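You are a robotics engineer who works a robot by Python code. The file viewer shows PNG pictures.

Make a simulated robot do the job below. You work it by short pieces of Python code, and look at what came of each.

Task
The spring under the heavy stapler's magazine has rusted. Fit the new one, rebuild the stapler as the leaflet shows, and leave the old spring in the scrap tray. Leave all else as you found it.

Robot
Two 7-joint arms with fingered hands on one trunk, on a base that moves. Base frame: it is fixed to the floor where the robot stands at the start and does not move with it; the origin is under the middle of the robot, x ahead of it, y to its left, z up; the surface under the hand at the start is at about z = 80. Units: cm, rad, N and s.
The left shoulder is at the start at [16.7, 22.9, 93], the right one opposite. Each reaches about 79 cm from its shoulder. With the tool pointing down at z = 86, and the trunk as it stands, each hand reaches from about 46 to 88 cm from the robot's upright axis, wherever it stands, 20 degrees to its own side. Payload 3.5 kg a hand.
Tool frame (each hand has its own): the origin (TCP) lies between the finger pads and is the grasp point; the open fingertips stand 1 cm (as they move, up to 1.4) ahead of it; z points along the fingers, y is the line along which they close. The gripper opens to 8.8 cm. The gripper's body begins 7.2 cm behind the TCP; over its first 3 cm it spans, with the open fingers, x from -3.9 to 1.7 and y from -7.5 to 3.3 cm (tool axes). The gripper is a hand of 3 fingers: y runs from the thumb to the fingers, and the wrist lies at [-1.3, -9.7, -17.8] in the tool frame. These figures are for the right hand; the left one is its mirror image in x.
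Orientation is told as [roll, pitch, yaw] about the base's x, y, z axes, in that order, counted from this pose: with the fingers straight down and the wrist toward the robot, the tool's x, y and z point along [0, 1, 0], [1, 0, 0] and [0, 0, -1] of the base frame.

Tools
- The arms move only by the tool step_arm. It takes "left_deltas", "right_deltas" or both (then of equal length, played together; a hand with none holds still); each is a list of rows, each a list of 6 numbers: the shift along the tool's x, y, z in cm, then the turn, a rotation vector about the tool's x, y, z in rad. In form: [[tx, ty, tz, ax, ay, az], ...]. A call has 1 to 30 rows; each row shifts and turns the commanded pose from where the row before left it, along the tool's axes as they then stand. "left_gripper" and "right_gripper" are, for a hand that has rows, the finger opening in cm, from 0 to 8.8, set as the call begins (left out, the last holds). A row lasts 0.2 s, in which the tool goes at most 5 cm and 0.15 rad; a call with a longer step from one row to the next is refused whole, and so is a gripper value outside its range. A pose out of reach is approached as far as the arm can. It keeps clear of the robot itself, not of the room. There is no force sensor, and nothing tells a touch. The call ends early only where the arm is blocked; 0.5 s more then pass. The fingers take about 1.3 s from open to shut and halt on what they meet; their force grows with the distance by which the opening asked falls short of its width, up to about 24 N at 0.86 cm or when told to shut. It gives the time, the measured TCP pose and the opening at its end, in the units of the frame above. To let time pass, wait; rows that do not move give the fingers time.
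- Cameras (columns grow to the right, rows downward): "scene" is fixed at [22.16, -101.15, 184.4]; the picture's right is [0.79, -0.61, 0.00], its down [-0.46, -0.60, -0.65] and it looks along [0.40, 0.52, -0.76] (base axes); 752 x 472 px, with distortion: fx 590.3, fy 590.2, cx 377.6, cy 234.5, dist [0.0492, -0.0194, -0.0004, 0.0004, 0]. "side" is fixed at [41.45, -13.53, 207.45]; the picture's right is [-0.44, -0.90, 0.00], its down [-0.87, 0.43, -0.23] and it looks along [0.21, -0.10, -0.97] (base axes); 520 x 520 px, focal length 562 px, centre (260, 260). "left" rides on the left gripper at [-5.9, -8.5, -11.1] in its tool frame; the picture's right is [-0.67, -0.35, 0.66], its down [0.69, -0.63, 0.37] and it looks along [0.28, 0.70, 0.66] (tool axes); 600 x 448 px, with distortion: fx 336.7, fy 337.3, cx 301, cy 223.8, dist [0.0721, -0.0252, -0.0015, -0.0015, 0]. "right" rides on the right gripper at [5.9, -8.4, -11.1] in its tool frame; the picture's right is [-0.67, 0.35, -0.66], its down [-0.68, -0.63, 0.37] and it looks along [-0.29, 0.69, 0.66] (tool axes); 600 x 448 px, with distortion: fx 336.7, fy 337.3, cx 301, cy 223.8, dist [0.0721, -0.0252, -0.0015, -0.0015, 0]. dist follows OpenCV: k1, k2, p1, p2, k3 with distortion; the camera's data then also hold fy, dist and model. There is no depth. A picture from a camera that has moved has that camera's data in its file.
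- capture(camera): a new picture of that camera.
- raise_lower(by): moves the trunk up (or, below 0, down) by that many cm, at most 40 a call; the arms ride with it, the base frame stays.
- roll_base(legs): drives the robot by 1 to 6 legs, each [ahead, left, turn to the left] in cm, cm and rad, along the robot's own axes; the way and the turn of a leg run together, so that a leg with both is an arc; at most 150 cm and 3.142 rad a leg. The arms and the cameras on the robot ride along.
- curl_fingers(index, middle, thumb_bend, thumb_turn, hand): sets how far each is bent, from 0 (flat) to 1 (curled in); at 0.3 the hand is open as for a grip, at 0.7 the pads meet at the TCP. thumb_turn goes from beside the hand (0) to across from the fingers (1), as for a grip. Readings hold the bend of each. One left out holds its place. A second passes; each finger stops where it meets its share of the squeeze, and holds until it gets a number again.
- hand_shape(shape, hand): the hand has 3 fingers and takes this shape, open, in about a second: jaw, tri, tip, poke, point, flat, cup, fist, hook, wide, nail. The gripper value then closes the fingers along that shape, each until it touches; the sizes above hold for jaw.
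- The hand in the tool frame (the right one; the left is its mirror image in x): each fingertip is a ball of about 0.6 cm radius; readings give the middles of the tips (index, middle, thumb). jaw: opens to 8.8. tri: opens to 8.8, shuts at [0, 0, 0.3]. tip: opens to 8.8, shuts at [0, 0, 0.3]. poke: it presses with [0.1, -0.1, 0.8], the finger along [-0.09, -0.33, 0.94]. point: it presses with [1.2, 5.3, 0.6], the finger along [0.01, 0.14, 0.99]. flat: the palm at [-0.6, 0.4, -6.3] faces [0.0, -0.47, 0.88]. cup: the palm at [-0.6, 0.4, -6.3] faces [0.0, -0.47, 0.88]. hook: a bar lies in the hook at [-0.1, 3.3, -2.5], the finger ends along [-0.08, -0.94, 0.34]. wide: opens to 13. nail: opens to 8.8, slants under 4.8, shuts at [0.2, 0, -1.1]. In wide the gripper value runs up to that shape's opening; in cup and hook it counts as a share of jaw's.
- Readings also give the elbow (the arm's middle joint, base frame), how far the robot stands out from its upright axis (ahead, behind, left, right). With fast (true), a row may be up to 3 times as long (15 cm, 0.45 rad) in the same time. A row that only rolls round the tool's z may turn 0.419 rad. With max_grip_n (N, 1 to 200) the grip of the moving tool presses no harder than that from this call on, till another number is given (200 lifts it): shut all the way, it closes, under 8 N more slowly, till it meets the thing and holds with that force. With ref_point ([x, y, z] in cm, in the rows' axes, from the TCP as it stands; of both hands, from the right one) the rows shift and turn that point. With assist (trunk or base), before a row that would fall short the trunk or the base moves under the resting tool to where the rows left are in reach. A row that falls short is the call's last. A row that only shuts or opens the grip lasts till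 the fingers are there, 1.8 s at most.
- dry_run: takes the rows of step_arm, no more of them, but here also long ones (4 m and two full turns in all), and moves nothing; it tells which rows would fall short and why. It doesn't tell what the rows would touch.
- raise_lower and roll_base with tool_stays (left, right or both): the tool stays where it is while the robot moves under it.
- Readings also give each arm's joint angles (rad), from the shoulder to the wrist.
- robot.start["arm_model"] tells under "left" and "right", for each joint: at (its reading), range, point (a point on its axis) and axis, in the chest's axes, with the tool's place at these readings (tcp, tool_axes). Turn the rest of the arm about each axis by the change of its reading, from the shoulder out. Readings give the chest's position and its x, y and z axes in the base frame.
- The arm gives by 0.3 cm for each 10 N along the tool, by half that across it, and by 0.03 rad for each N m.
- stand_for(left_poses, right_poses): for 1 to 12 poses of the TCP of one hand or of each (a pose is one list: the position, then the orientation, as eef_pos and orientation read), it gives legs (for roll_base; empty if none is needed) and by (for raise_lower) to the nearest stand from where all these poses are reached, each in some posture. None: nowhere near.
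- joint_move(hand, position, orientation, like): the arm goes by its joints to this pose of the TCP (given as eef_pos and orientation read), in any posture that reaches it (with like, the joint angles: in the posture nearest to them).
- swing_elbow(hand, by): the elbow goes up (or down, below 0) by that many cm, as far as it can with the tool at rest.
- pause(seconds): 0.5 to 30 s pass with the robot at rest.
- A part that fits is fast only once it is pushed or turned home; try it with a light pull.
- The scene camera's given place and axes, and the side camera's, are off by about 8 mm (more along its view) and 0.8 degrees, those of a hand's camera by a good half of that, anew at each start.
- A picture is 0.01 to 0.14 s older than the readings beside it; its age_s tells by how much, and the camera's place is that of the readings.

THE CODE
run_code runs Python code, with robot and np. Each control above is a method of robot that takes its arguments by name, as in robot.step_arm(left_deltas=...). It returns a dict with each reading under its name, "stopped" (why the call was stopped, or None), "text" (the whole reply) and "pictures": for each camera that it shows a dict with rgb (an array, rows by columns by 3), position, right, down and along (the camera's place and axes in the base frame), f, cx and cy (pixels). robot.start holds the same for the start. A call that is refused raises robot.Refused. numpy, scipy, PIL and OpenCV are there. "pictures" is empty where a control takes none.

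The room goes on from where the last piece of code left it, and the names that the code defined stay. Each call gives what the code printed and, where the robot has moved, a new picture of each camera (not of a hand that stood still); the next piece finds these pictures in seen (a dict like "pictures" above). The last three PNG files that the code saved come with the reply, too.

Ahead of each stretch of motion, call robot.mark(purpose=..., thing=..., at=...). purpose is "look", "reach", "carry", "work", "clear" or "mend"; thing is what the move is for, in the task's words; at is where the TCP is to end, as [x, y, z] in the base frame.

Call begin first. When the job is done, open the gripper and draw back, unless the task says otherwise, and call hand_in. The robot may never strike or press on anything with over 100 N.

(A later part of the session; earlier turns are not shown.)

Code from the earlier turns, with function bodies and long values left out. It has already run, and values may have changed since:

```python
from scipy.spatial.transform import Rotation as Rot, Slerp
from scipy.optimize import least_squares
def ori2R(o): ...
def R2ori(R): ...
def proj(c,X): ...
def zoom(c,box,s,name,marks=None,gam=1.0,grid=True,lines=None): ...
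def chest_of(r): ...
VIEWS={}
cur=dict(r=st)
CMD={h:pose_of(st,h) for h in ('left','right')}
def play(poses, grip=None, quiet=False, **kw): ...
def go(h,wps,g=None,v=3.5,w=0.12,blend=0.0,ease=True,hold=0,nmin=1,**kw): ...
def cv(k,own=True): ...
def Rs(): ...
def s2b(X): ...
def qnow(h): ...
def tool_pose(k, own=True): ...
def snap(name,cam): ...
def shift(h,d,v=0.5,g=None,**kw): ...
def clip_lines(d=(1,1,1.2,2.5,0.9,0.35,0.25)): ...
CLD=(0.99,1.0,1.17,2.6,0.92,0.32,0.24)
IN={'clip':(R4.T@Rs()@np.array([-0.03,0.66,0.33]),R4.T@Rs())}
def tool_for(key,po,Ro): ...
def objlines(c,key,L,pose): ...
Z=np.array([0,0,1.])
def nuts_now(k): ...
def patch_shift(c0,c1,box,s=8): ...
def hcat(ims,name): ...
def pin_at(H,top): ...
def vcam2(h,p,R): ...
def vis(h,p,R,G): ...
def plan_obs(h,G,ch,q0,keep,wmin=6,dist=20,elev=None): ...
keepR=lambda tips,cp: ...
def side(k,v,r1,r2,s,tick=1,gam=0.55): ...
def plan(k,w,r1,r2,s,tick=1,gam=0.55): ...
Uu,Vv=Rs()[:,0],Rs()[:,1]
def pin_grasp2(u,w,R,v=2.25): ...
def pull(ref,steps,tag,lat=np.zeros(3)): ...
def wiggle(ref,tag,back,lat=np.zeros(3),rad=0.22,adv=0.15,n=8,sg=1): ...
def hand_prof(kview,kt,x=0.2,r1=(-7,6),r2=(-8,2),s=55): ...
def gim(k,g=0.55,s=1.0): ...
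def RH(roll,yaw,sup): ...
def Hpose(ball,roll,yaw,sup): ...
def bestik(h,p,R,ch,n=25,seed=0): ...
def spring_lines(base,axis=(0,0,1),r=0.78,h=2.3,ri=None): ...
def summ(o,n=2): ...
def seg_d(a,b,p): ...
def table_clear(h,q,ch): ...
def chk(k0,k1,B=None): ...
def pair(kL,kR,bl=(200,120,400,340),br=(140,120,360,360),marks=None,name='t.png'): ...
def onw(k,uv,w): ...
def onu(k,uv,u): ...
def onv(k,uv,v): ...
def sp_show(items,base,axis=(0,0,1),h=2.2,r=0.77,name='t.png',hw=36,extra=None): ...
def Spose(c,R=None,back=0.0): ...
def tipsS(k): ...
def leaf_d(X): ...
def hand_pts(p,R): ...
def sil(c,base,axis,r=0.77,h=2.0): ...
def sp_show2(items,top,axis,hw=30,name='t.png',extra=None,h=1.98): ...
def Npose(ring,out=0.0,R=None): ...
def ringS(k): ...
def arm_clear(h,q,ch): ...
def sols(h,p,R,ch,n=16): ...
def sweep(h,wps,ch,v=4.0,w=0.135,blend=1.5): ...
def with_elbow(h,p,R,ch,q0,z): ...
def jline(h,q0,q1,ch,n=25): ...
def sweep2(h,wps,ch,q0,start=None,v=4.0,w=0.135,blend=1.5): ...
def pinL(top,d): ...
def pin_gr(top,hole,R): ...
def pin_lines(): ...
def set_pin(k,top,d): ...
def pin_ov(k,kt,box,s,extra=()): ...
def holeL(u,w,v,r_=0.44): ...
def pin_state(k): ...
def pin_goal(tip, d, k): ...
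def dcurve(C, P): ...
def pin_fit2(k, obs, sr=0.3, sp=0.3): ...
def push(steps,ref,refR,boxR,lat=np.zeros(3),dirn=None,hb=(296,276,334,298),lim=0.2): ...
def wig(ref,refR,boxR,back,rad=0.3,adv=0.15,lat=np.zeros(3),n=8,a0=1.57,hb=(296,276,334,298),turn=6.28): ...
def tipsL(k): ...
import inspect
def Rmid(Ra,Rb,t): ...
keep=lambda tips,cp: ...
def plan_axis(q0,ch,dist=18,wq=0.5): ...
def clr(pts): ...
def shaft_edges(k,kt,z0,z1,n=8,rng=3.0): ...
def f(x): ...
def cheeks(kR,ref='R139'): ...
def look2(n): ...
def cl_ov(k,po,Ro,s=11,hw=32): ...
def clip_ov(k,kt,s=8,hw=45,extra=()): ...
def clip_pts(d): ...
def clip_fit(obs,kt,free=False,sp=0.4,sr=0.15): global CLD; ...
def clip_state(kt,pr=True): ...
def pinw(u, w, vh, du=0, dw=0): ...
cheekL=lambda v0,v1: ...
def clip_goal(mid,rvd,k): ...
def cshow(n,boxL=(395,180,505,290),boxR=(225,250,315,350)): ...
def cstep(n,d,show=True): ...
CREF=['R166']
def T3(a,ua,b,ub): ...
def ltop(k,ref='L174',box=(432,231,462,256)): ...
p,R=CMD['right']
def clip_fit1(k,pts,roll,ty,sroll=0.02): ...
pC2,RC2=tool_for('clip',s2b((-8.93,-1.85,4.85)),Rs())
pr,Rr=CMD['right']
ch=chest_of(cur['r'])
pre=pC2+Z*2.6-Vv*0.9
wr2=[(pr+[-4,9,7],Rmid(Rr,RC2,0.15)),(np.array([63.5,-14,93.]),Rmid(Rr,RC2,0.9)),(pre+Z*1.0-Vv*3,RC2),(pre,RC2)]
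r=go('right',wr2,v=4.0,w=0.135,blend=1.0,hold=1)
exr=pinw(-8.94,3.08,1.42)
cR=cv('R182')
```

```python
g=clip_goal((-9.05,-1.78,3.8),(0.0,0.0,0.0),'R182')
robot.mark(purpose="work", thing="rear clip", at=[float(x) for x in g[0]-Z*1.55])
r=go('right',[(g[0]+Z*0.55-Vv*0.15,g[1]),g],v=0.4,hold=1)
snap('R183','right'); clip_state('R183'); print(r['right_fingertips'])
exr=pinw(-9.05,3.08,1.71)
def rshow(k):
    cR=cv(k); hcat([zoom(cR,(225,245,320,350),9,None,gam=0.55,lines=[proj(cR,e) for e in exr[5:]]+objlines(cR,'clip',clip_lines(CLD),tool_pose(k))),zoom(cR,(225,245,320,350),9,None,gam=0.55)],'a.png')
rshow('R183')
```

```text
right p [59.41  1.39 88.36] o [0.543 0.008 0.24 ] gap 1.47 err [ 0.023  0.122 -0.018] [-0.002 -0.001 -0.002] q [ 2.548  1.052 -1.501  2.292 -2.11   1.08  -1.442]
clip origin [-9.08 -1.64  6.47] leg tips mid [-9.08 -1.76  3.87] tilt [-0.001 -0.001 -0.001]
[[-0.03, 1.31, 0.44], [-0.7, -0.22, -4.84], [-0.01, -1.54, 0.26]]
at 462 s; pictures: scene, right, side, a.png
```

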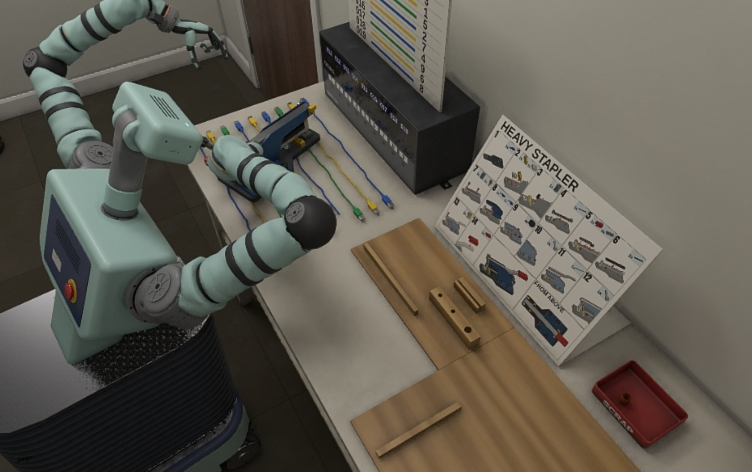

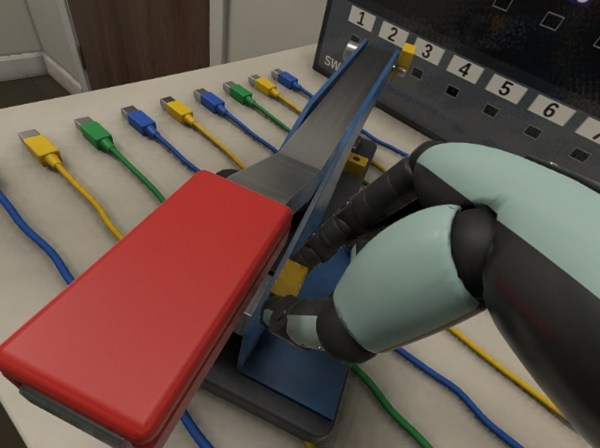

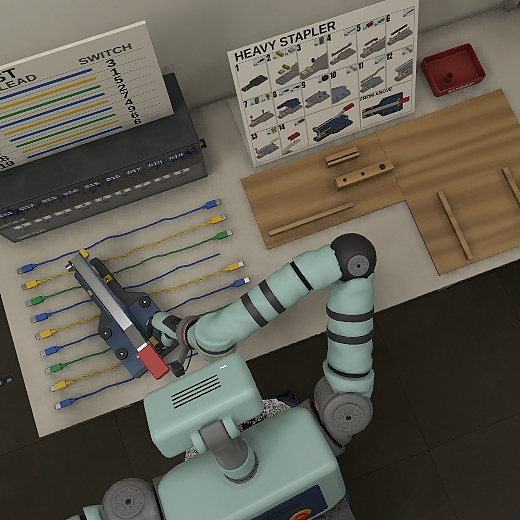

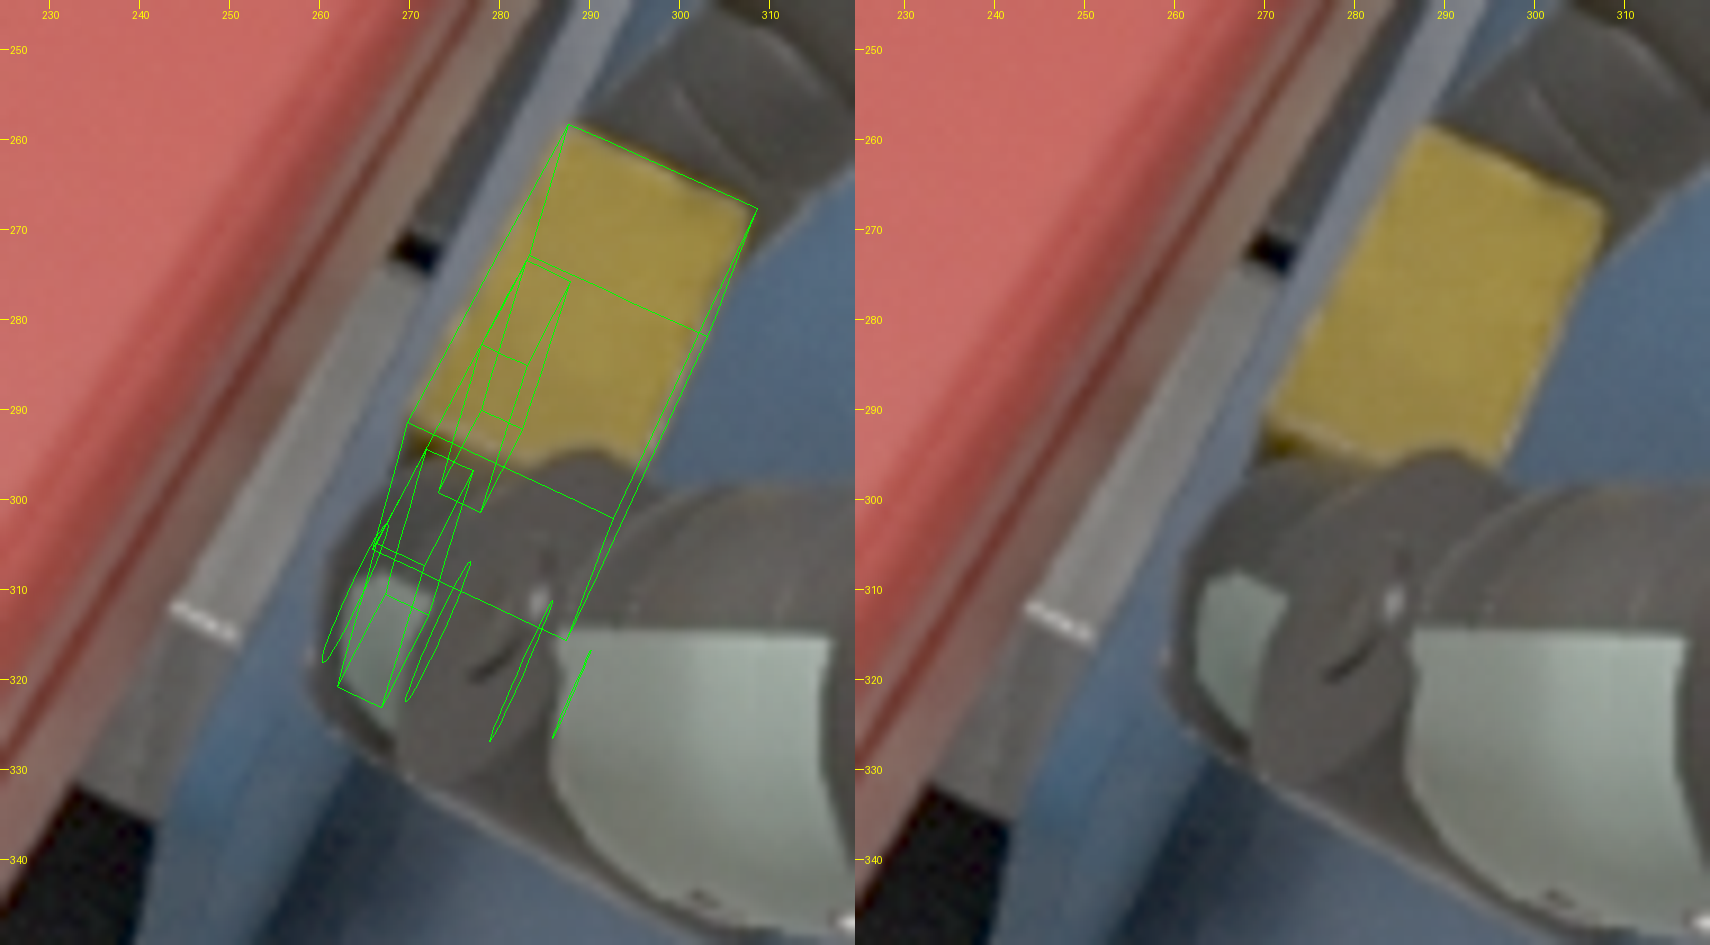

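```python
CREF[0]='R183'
def cstep(n,d):
    r=shift('right',d,v=0.25,quiet=True,hold=1); kR='R%d'%n; snap(kR,'right'); clip_state(kR)
    e=(tool_pose(kR)[0]-CMD['right'][0])@Rs(); s=patch_shift(VIEWS[CREF[0]],VIEWS[kR],(286,252,314,290)); print('err',e.round(2),'in hand',s,r['right_finger_gap'],r['right_fingertips'][0],r['right_fingertips'][2])
    return e,s
for n,d in ((184,-Z*0.7),(185,-Z*0.55)):
    e,s=cstep(n,d)
    if e[2]>0.17 or np.abs(s[:2]).max()>2: break
rshow('R%d'%n)
```

```text
clip origin [-9.03 -1.6   5.75] leg tips mid [-9.03 -1.73  3.15] tilt [-0.001 -0.    -0.   ]
err [0.15 0.07 0.01] in hand [-0.77 -0.81  0.98] 1.44 [-0.03, 1.31, 0.44] [-0.01, -1.54, 0.26]
clip origin [-9.1  -1.57  5.15] leg tips mid [-9.09 -1.69  2.55] tilt [-0.001 -0.001 -0.   ]
err [ 0.08  0.1  -0.05] in hand [-0.46 -0.86  0.96] 1.34 [-0.02, 1.39, 0.43] [-0.1, -1.4, 0.16]
at 465 s; pictures: scene, right, side, a.png
```

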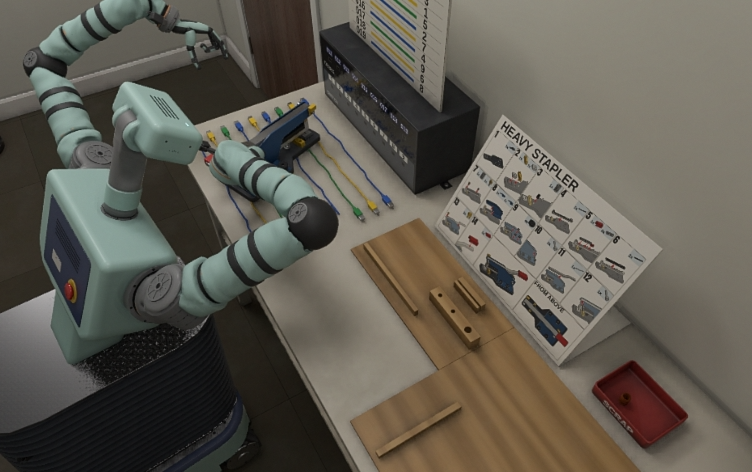

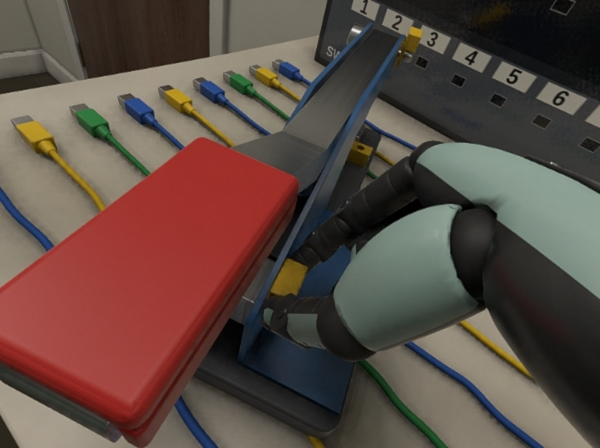

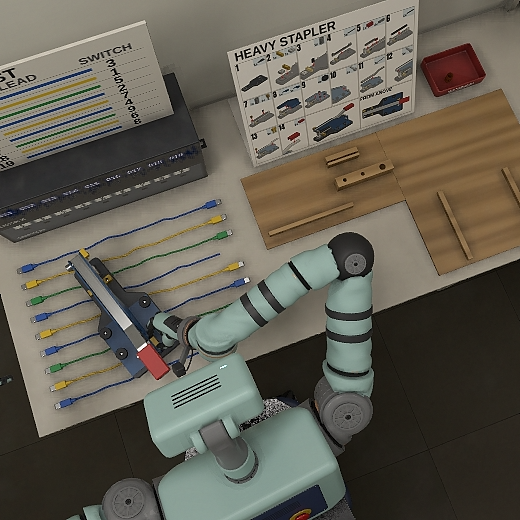

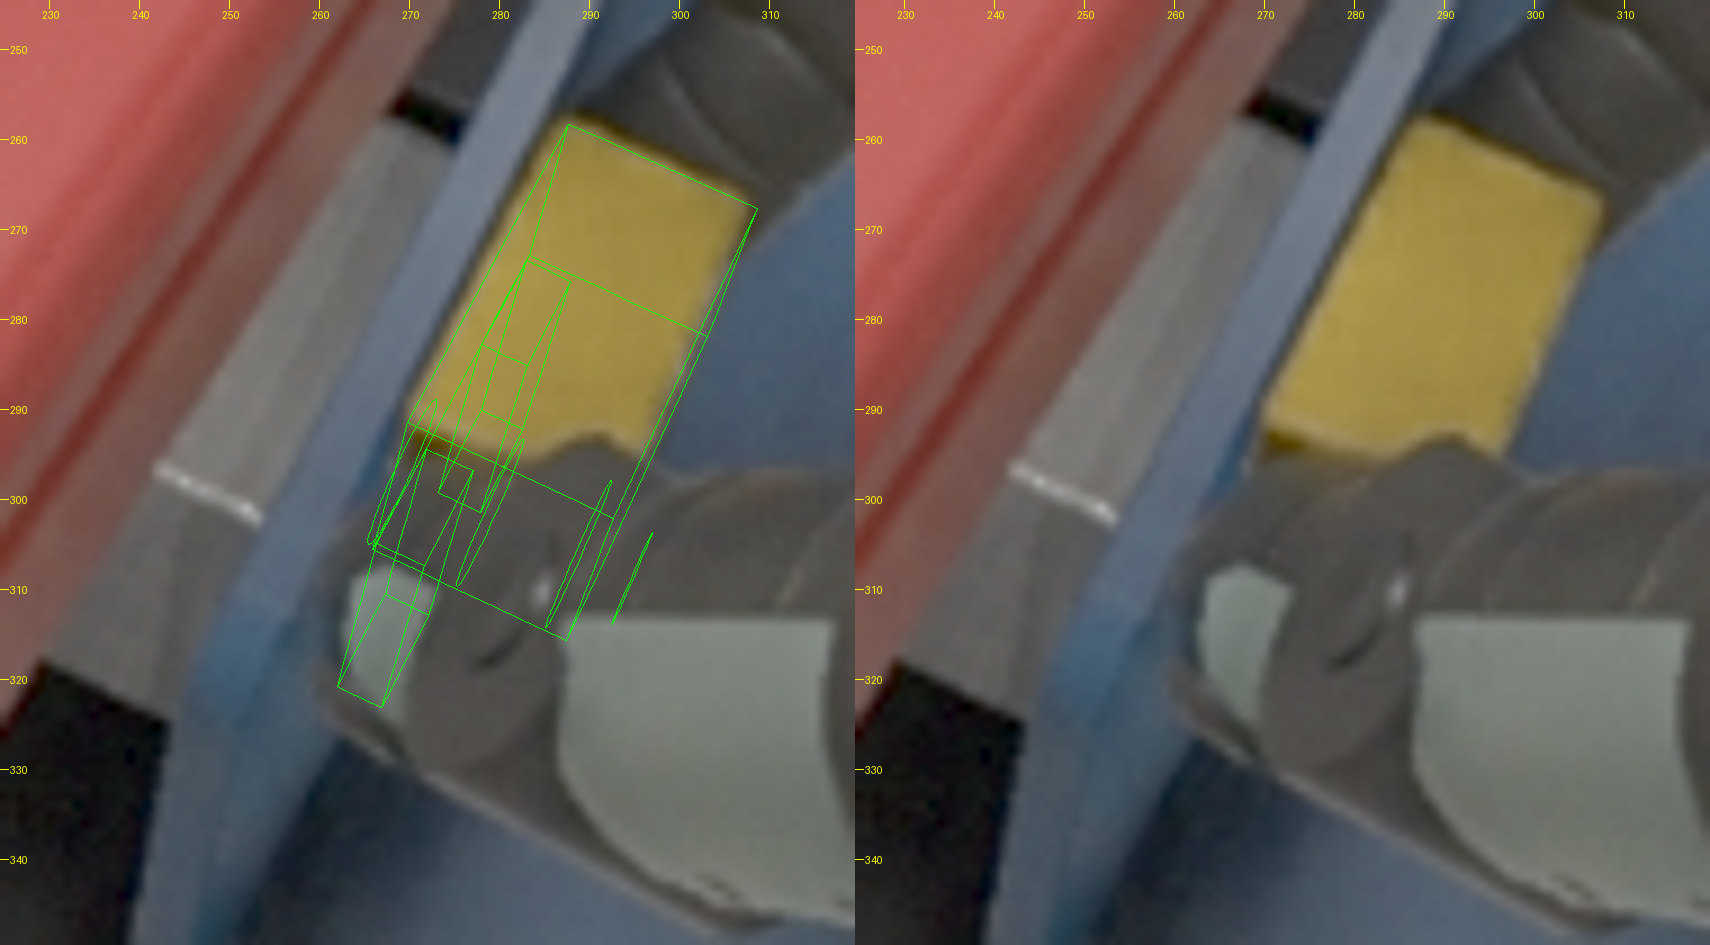

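```python
CREF[0]='R185'
for n,d in ((186,-Z*0.3-Vv*0.07),(187,-Z*0.22)):
    e,s=cstep(n,d)
    if e[2]>0.17 or np.abs(s[:2]).max()>2.2: break
rshow('R%d'%n)
```

```text
clip origin [-9.09 -1.71  4.87] leg tips mid [-9.09 -1.84  2.27] tilt [-0.001 -0.001  0.   ]
err [ 0.09  0.03 -0.02] in hand [-0.02  0.05  0.98] 1.34 [-0.02, 1.39, 0.43] [-0.1, -1.4, 0.16]
clip origin [-9.03 -1.71  4.85] leg tips mid [-9.03 -1.84  2.25] tilt [ 0.001 -0.003  0.002]
err [0.15 0.03 0.18] in hand [-0.02 -1.42  0.98] 1.38 [0.1, 1.32, 0.36] [0.07, -1.45, 0.27]
at 466 s; pictures: scene, right, side, a.png
```

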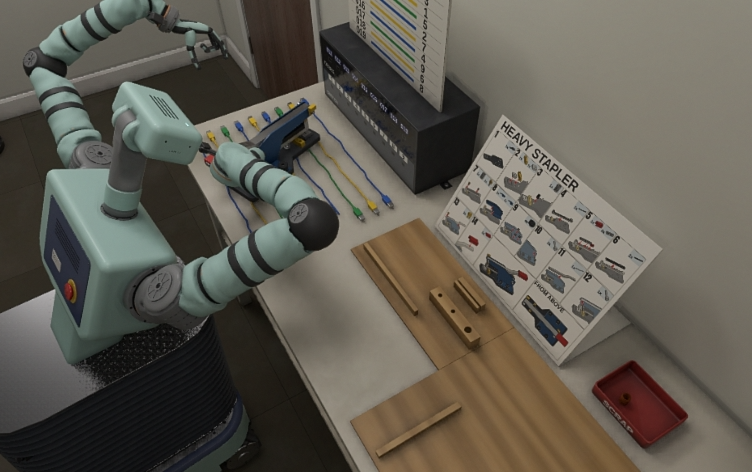

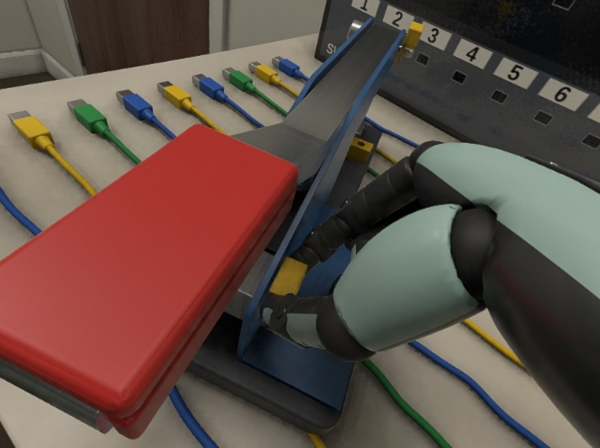

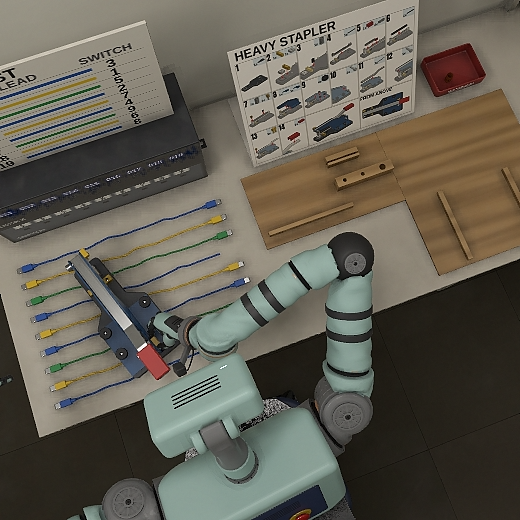

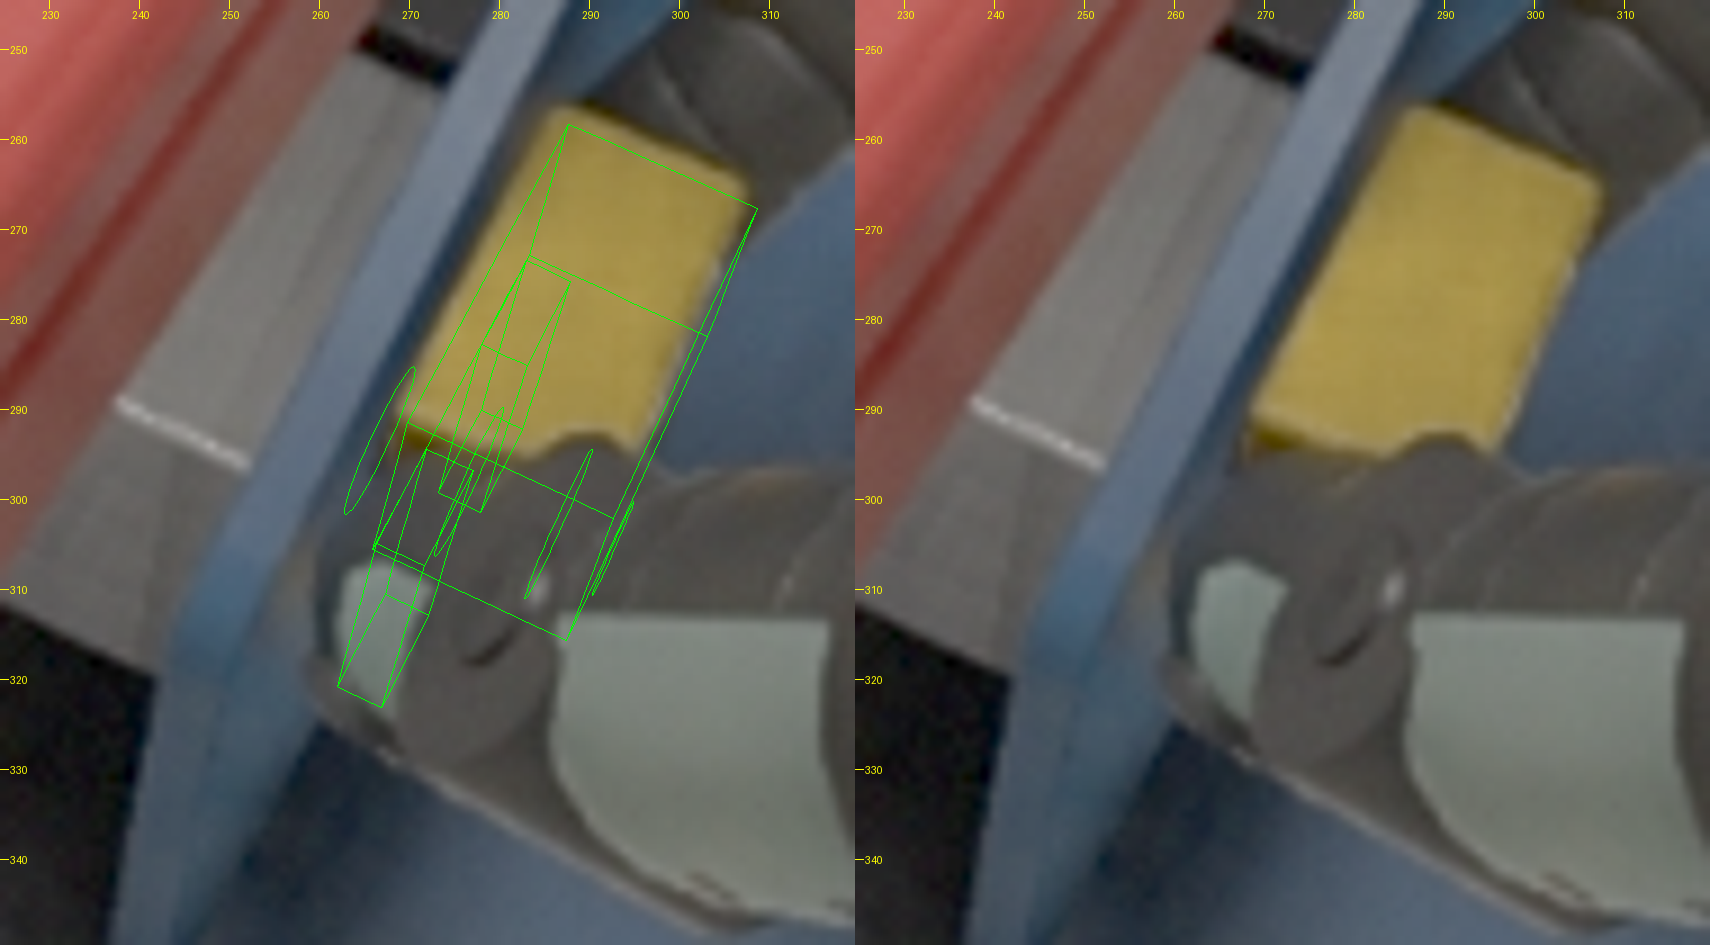

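```python
e,s=cstep(188,-Z*0.2-Uu*0.04)
for k in ('R185','R186','R187','R188'):
    a=patch_shift(VIEWS['R187'],VIEWS[k],(286,252,314,288)); b=patch_shift(VIEWS['R187'],VIEWS[k],(232,282,256,326)); print(k,'clip',a,'magazine',b,'rel',(a[:2]-b[:2]).round(2))
rshow('R188')
```

```text
clip origin [-9.11 -1.73  4.77] leg tips mid [-9.1  -1.85  2.17] tilt [ 0.002 -0.004  0.002]
err [0.11 0.02 0.29] in hand [ 1.05 -2.74  0.97] 1.35 [0.03, 1.23, 0.34] [0.07, -1.45, 0.27]
R185 clip [0.23 1.5  0.98] magazine [2.04 6.   0.93] rel [-1.81 -4.5 ]
R186 clip [0.26 1.53 0.99] magazine [1.52 1.99 0.96] rel [-1.26 -0.46]
R187 clip [ 0.01 -0.    1.  ] magazine [-0.01  0.01  1.  ] rel [ 0.02 -0.01]
R188 clip [ 1.39 -1.18  0.98] magazine [ 1.24 -1.19  0.98] rel [0.15 0.01]
at 467 s; pictures: scene, side, a.png
```

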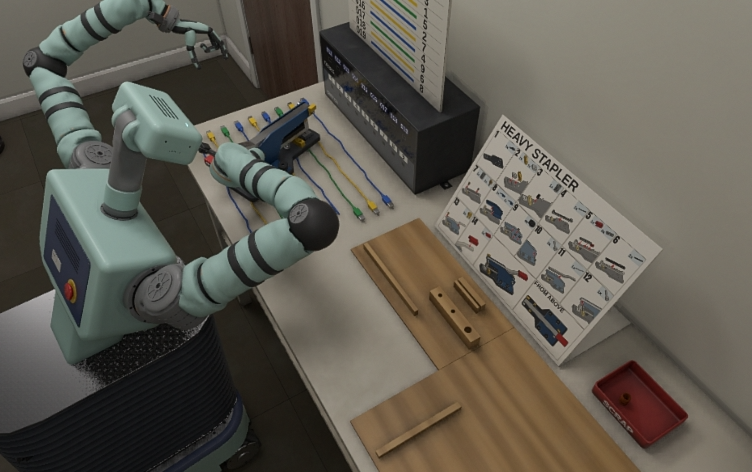

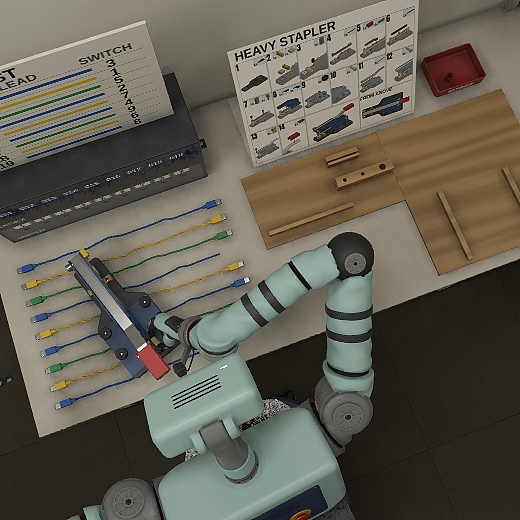

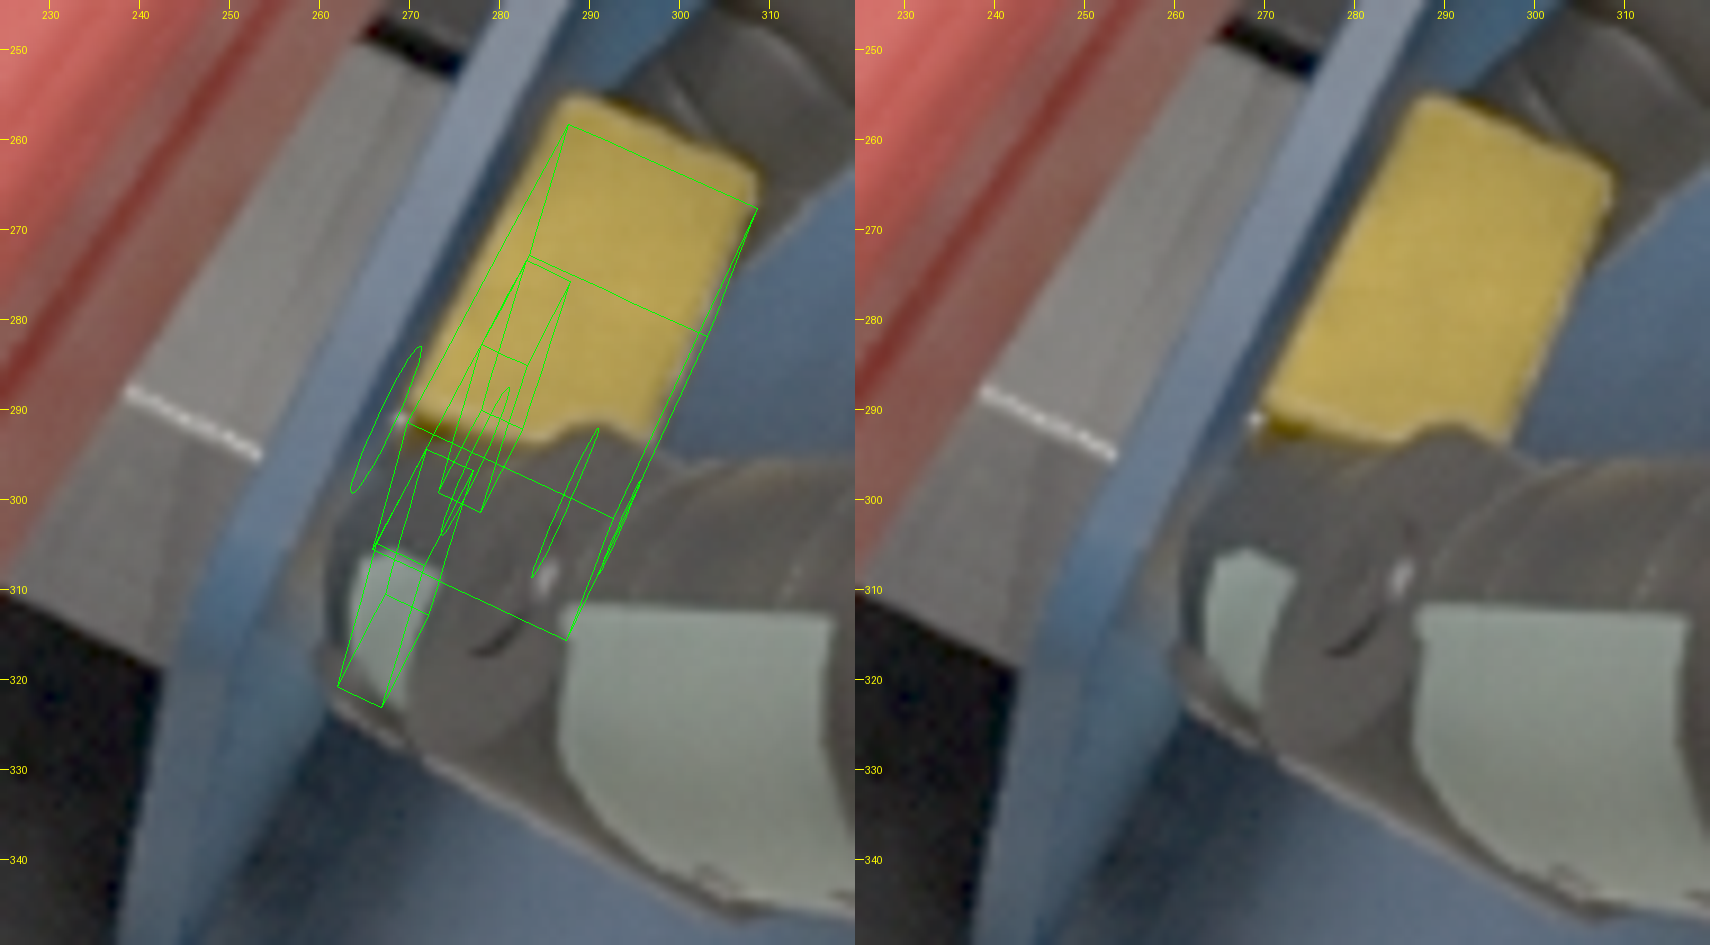

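```python
e,s=cstep(189,Z*0.68)
k='R189'; a=patch_shift(VIEWS['R187'],VIEWS[k],(286,252,314,288)); b=patch_shift(VIEWS['R187'],VIEWS[k],(232,282,256,326)); print(k,'clip',a,'magazine',b,'rel',(a[:2]-b[:2]).round(2))
rshow('R189')
```

```text
clip origin [-9.2  -1.73  5.17] leg tips mid [-9.2  -1.85  2.56] tilt [-0.    -0.001  0.001]
err [0.01 0.01 0.01] in hand [ 0.83 -0.51  0.98] 1.44 [0.03, 1.23, 0.34] [-0.11, -1.37, 0.17]
R189 clip [1.35 0.93 0.98] magazine [2.07 4.06 0.94] rel [-0.72 -3.13]
at 468 s; pictures: scene, right, side, a.png
```

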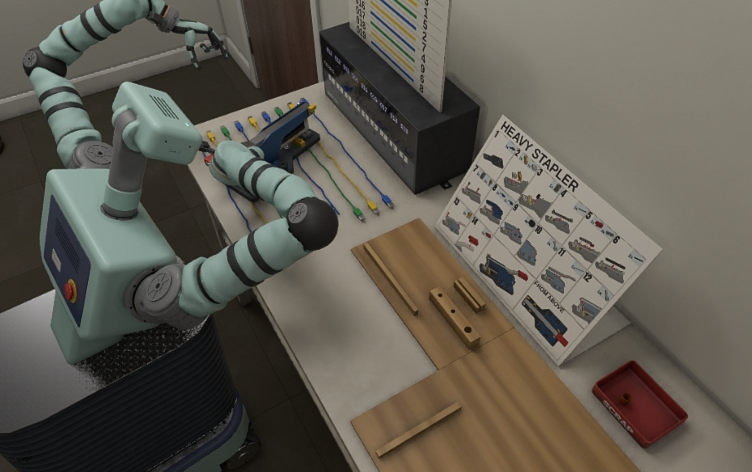

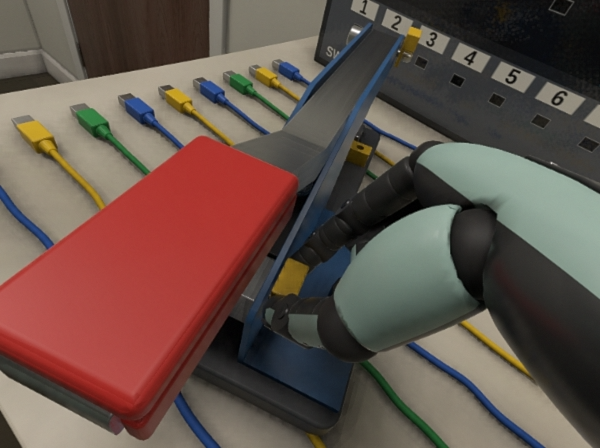

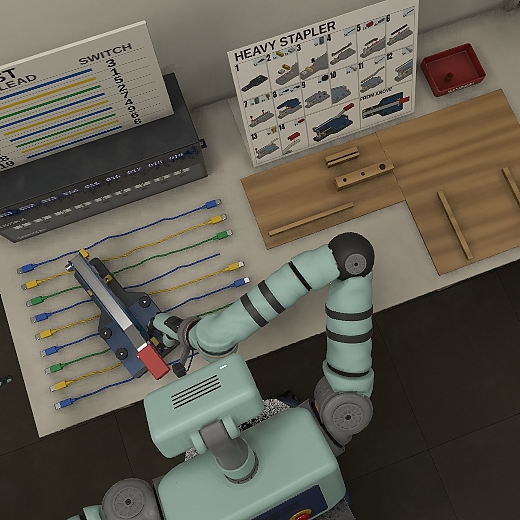

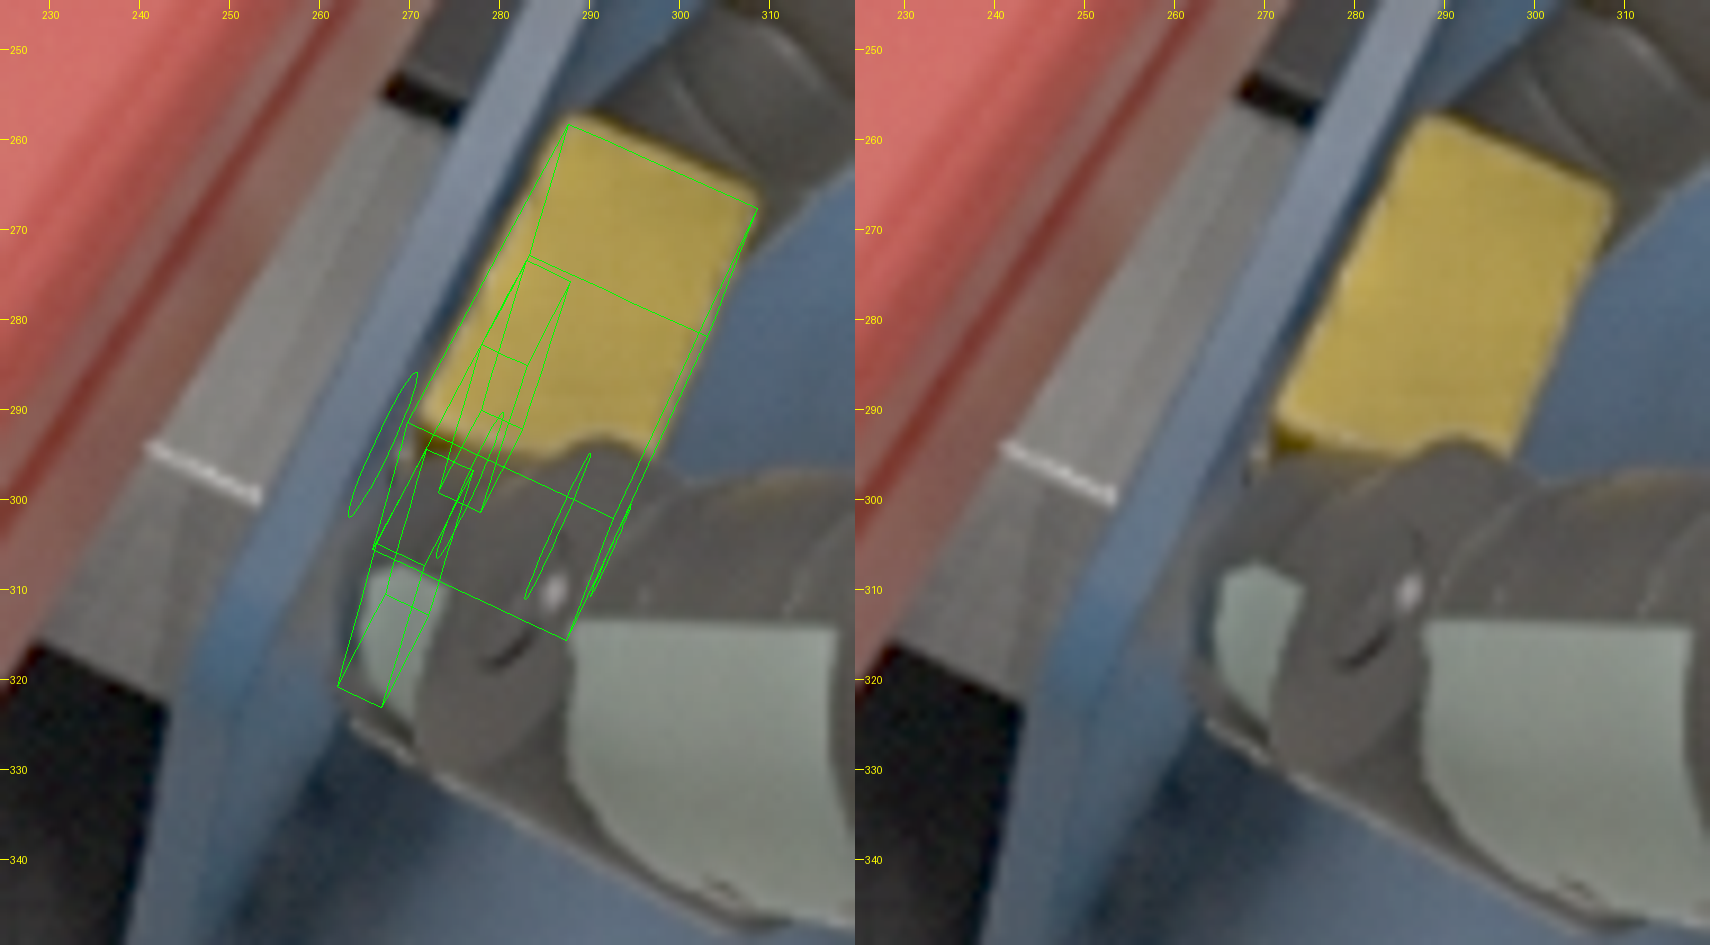

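```python
def rel(k,ref='R187'):
    a=patch_shift(VIEWS[ref],VIEWS[k],(286,252,314,288)); b=patch_shift(VIEWS[ref],VIEWS[k],(232,282,256,326)); print(k,'clip',a,'magazine',b,'rel',(a[:2]-b[:2]).round(2)); return a[:2]-b[:2]
p,R=CMD['right']
r=play({'right':[(p-Z*0.1+Uu*0.03,R)]},{'right':0},max_grip_n=18,quiet=True)
for n,d in ((190,-Z*0.14),(191,-Z*0.14),(192,-Z*0.6)):
    e,s=cstep(n,d); rel('R%d'%n)
rshow('R192')
```

```text
clip origin [-9.12 -1.69  4.84] leg tips mid [-9.12 -1.81  2.23] tilt [-0.001  0.     0.001]
err [ 0.06  0.06 -0.08] in hand [0.22 0.13 0.99] 1.49 [0.03, 1.23, 0.34] [-0.08, -1.49, 0.27]
R190 clip [0.63 1.76 0.99] magazine [2.8  1.28 0.95] rel [-2.17  0.48]
clip origin [-9.13 -1.74  4.75] leg tips mid [-9.13 -1.87  2.14] tilt [ 0.    -0.001  0.001]
err [ 0.06 -0.   -0.03] in hand [0.4  0.19 0.98] 1.49 [0.03, 1.23, 0.34] [-0.08, -1.49, 0.27]
R191 clip [0.68 1.74 0.99] magazine [ 1.22 -0.92  0.99] rel [-0.54  2.66]
clip origin [-9.19 -1.7   4.37] leg tips mid [-9.19 -1.82  1.77] tilt [ 0.002 -0.002  0.001]
err [-0.01  0.04  0.2 ] in hand [ 1.21 -3.55  0.96] 1.34 [0.03, 1.23, 0.34] [0.22, -1.3, 0.24]
R192 clip [ 1.54 -1.87  0.98] magazine [ 0.62 -5.87  0.92] rel [0.92 4.  ]
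at 471 s; pictures: scene, right, side, a.png
```

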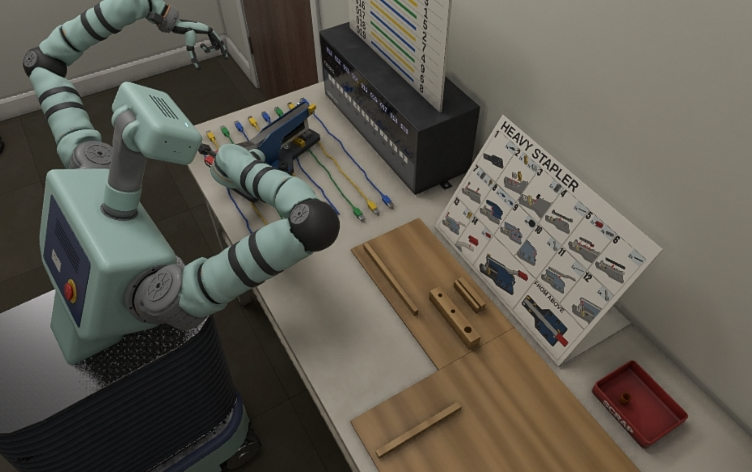

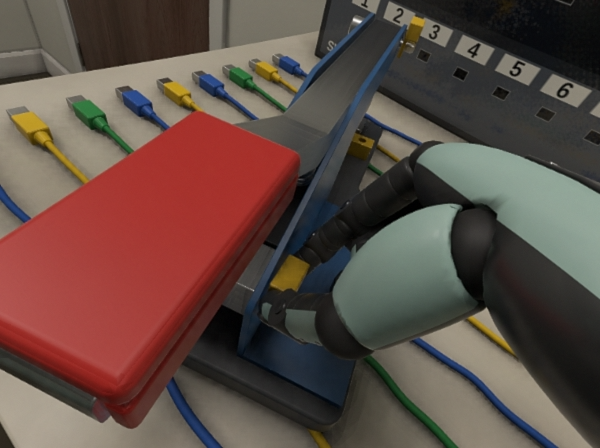

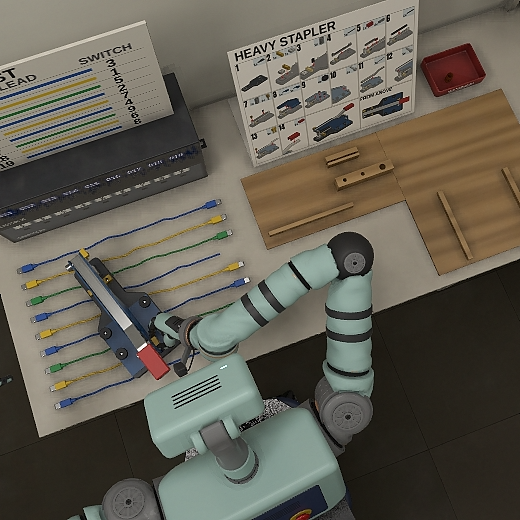

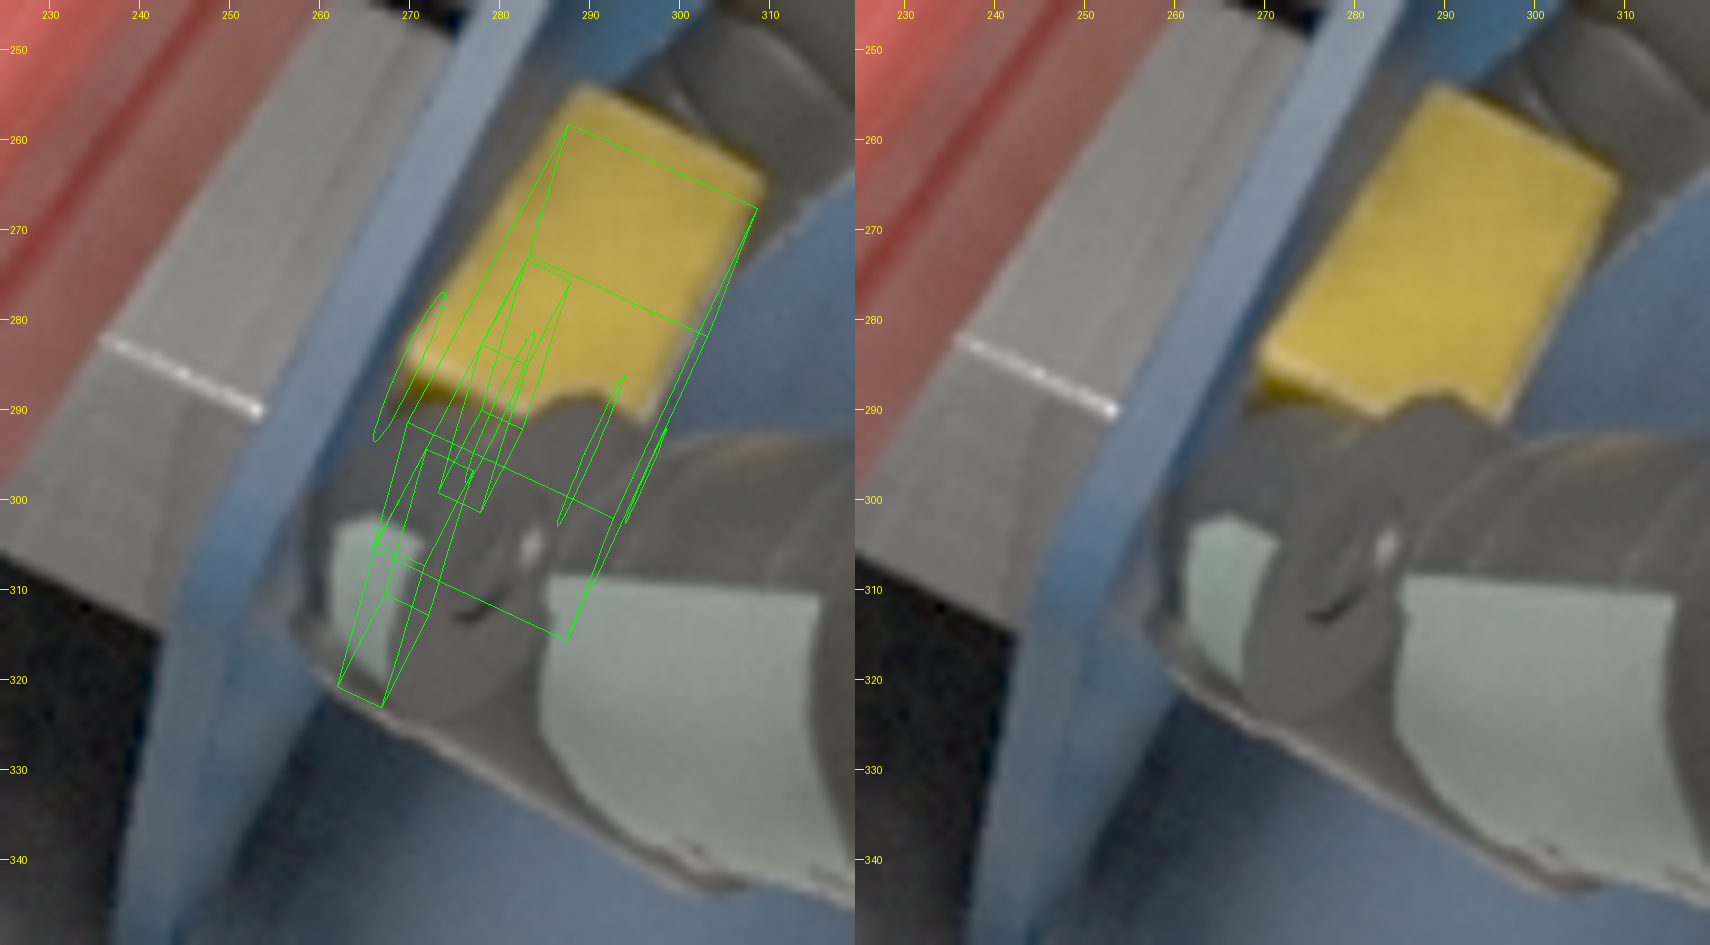

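```python
for n,d in ((193,Z*0.5+Uu*0.05),(194,Z*0.15)):
    e,s=cstep(n,d); q_=rel('R%d'%n)
    if abs(q_[1])<0.9: break
rshow('R%d'%n)
```

```text
clip origin [-9.02 -1.71  4.59] leg tips mid [-9.02 -1.83  1.99] tilt [ 0.    -0.     0.001]
err [ 0.11  0.03 -0.08] in hand [ 1.15 -0.15  0.98] 1.42 [0.03, 1.23, 0.34] [-0.01, -1.41, 0.17]
R193 clip [1.24 1.23 0.99] magazine [ 1.1  -1.24  0.98] rel [0.14 2.47]
clip origin [-9.04 -1.72  4.81] leg tips mid [-9.04 -1.84  2.2 ] tilt [0.    0.    0.002]
err [ 0.1   0.02 -0.02] in hand [ 1.37 -0.48  0.98] 1.37 [-0.03, 1.37, 0.39] [-0.1, -1.33, 0.15]
R194 clip [1.46 0.94 0.99] magazine [0.93 1.85 0.98] rel [ 0.53 -0.91]
at 473 s; pictures: scene, right, side, a.png
```

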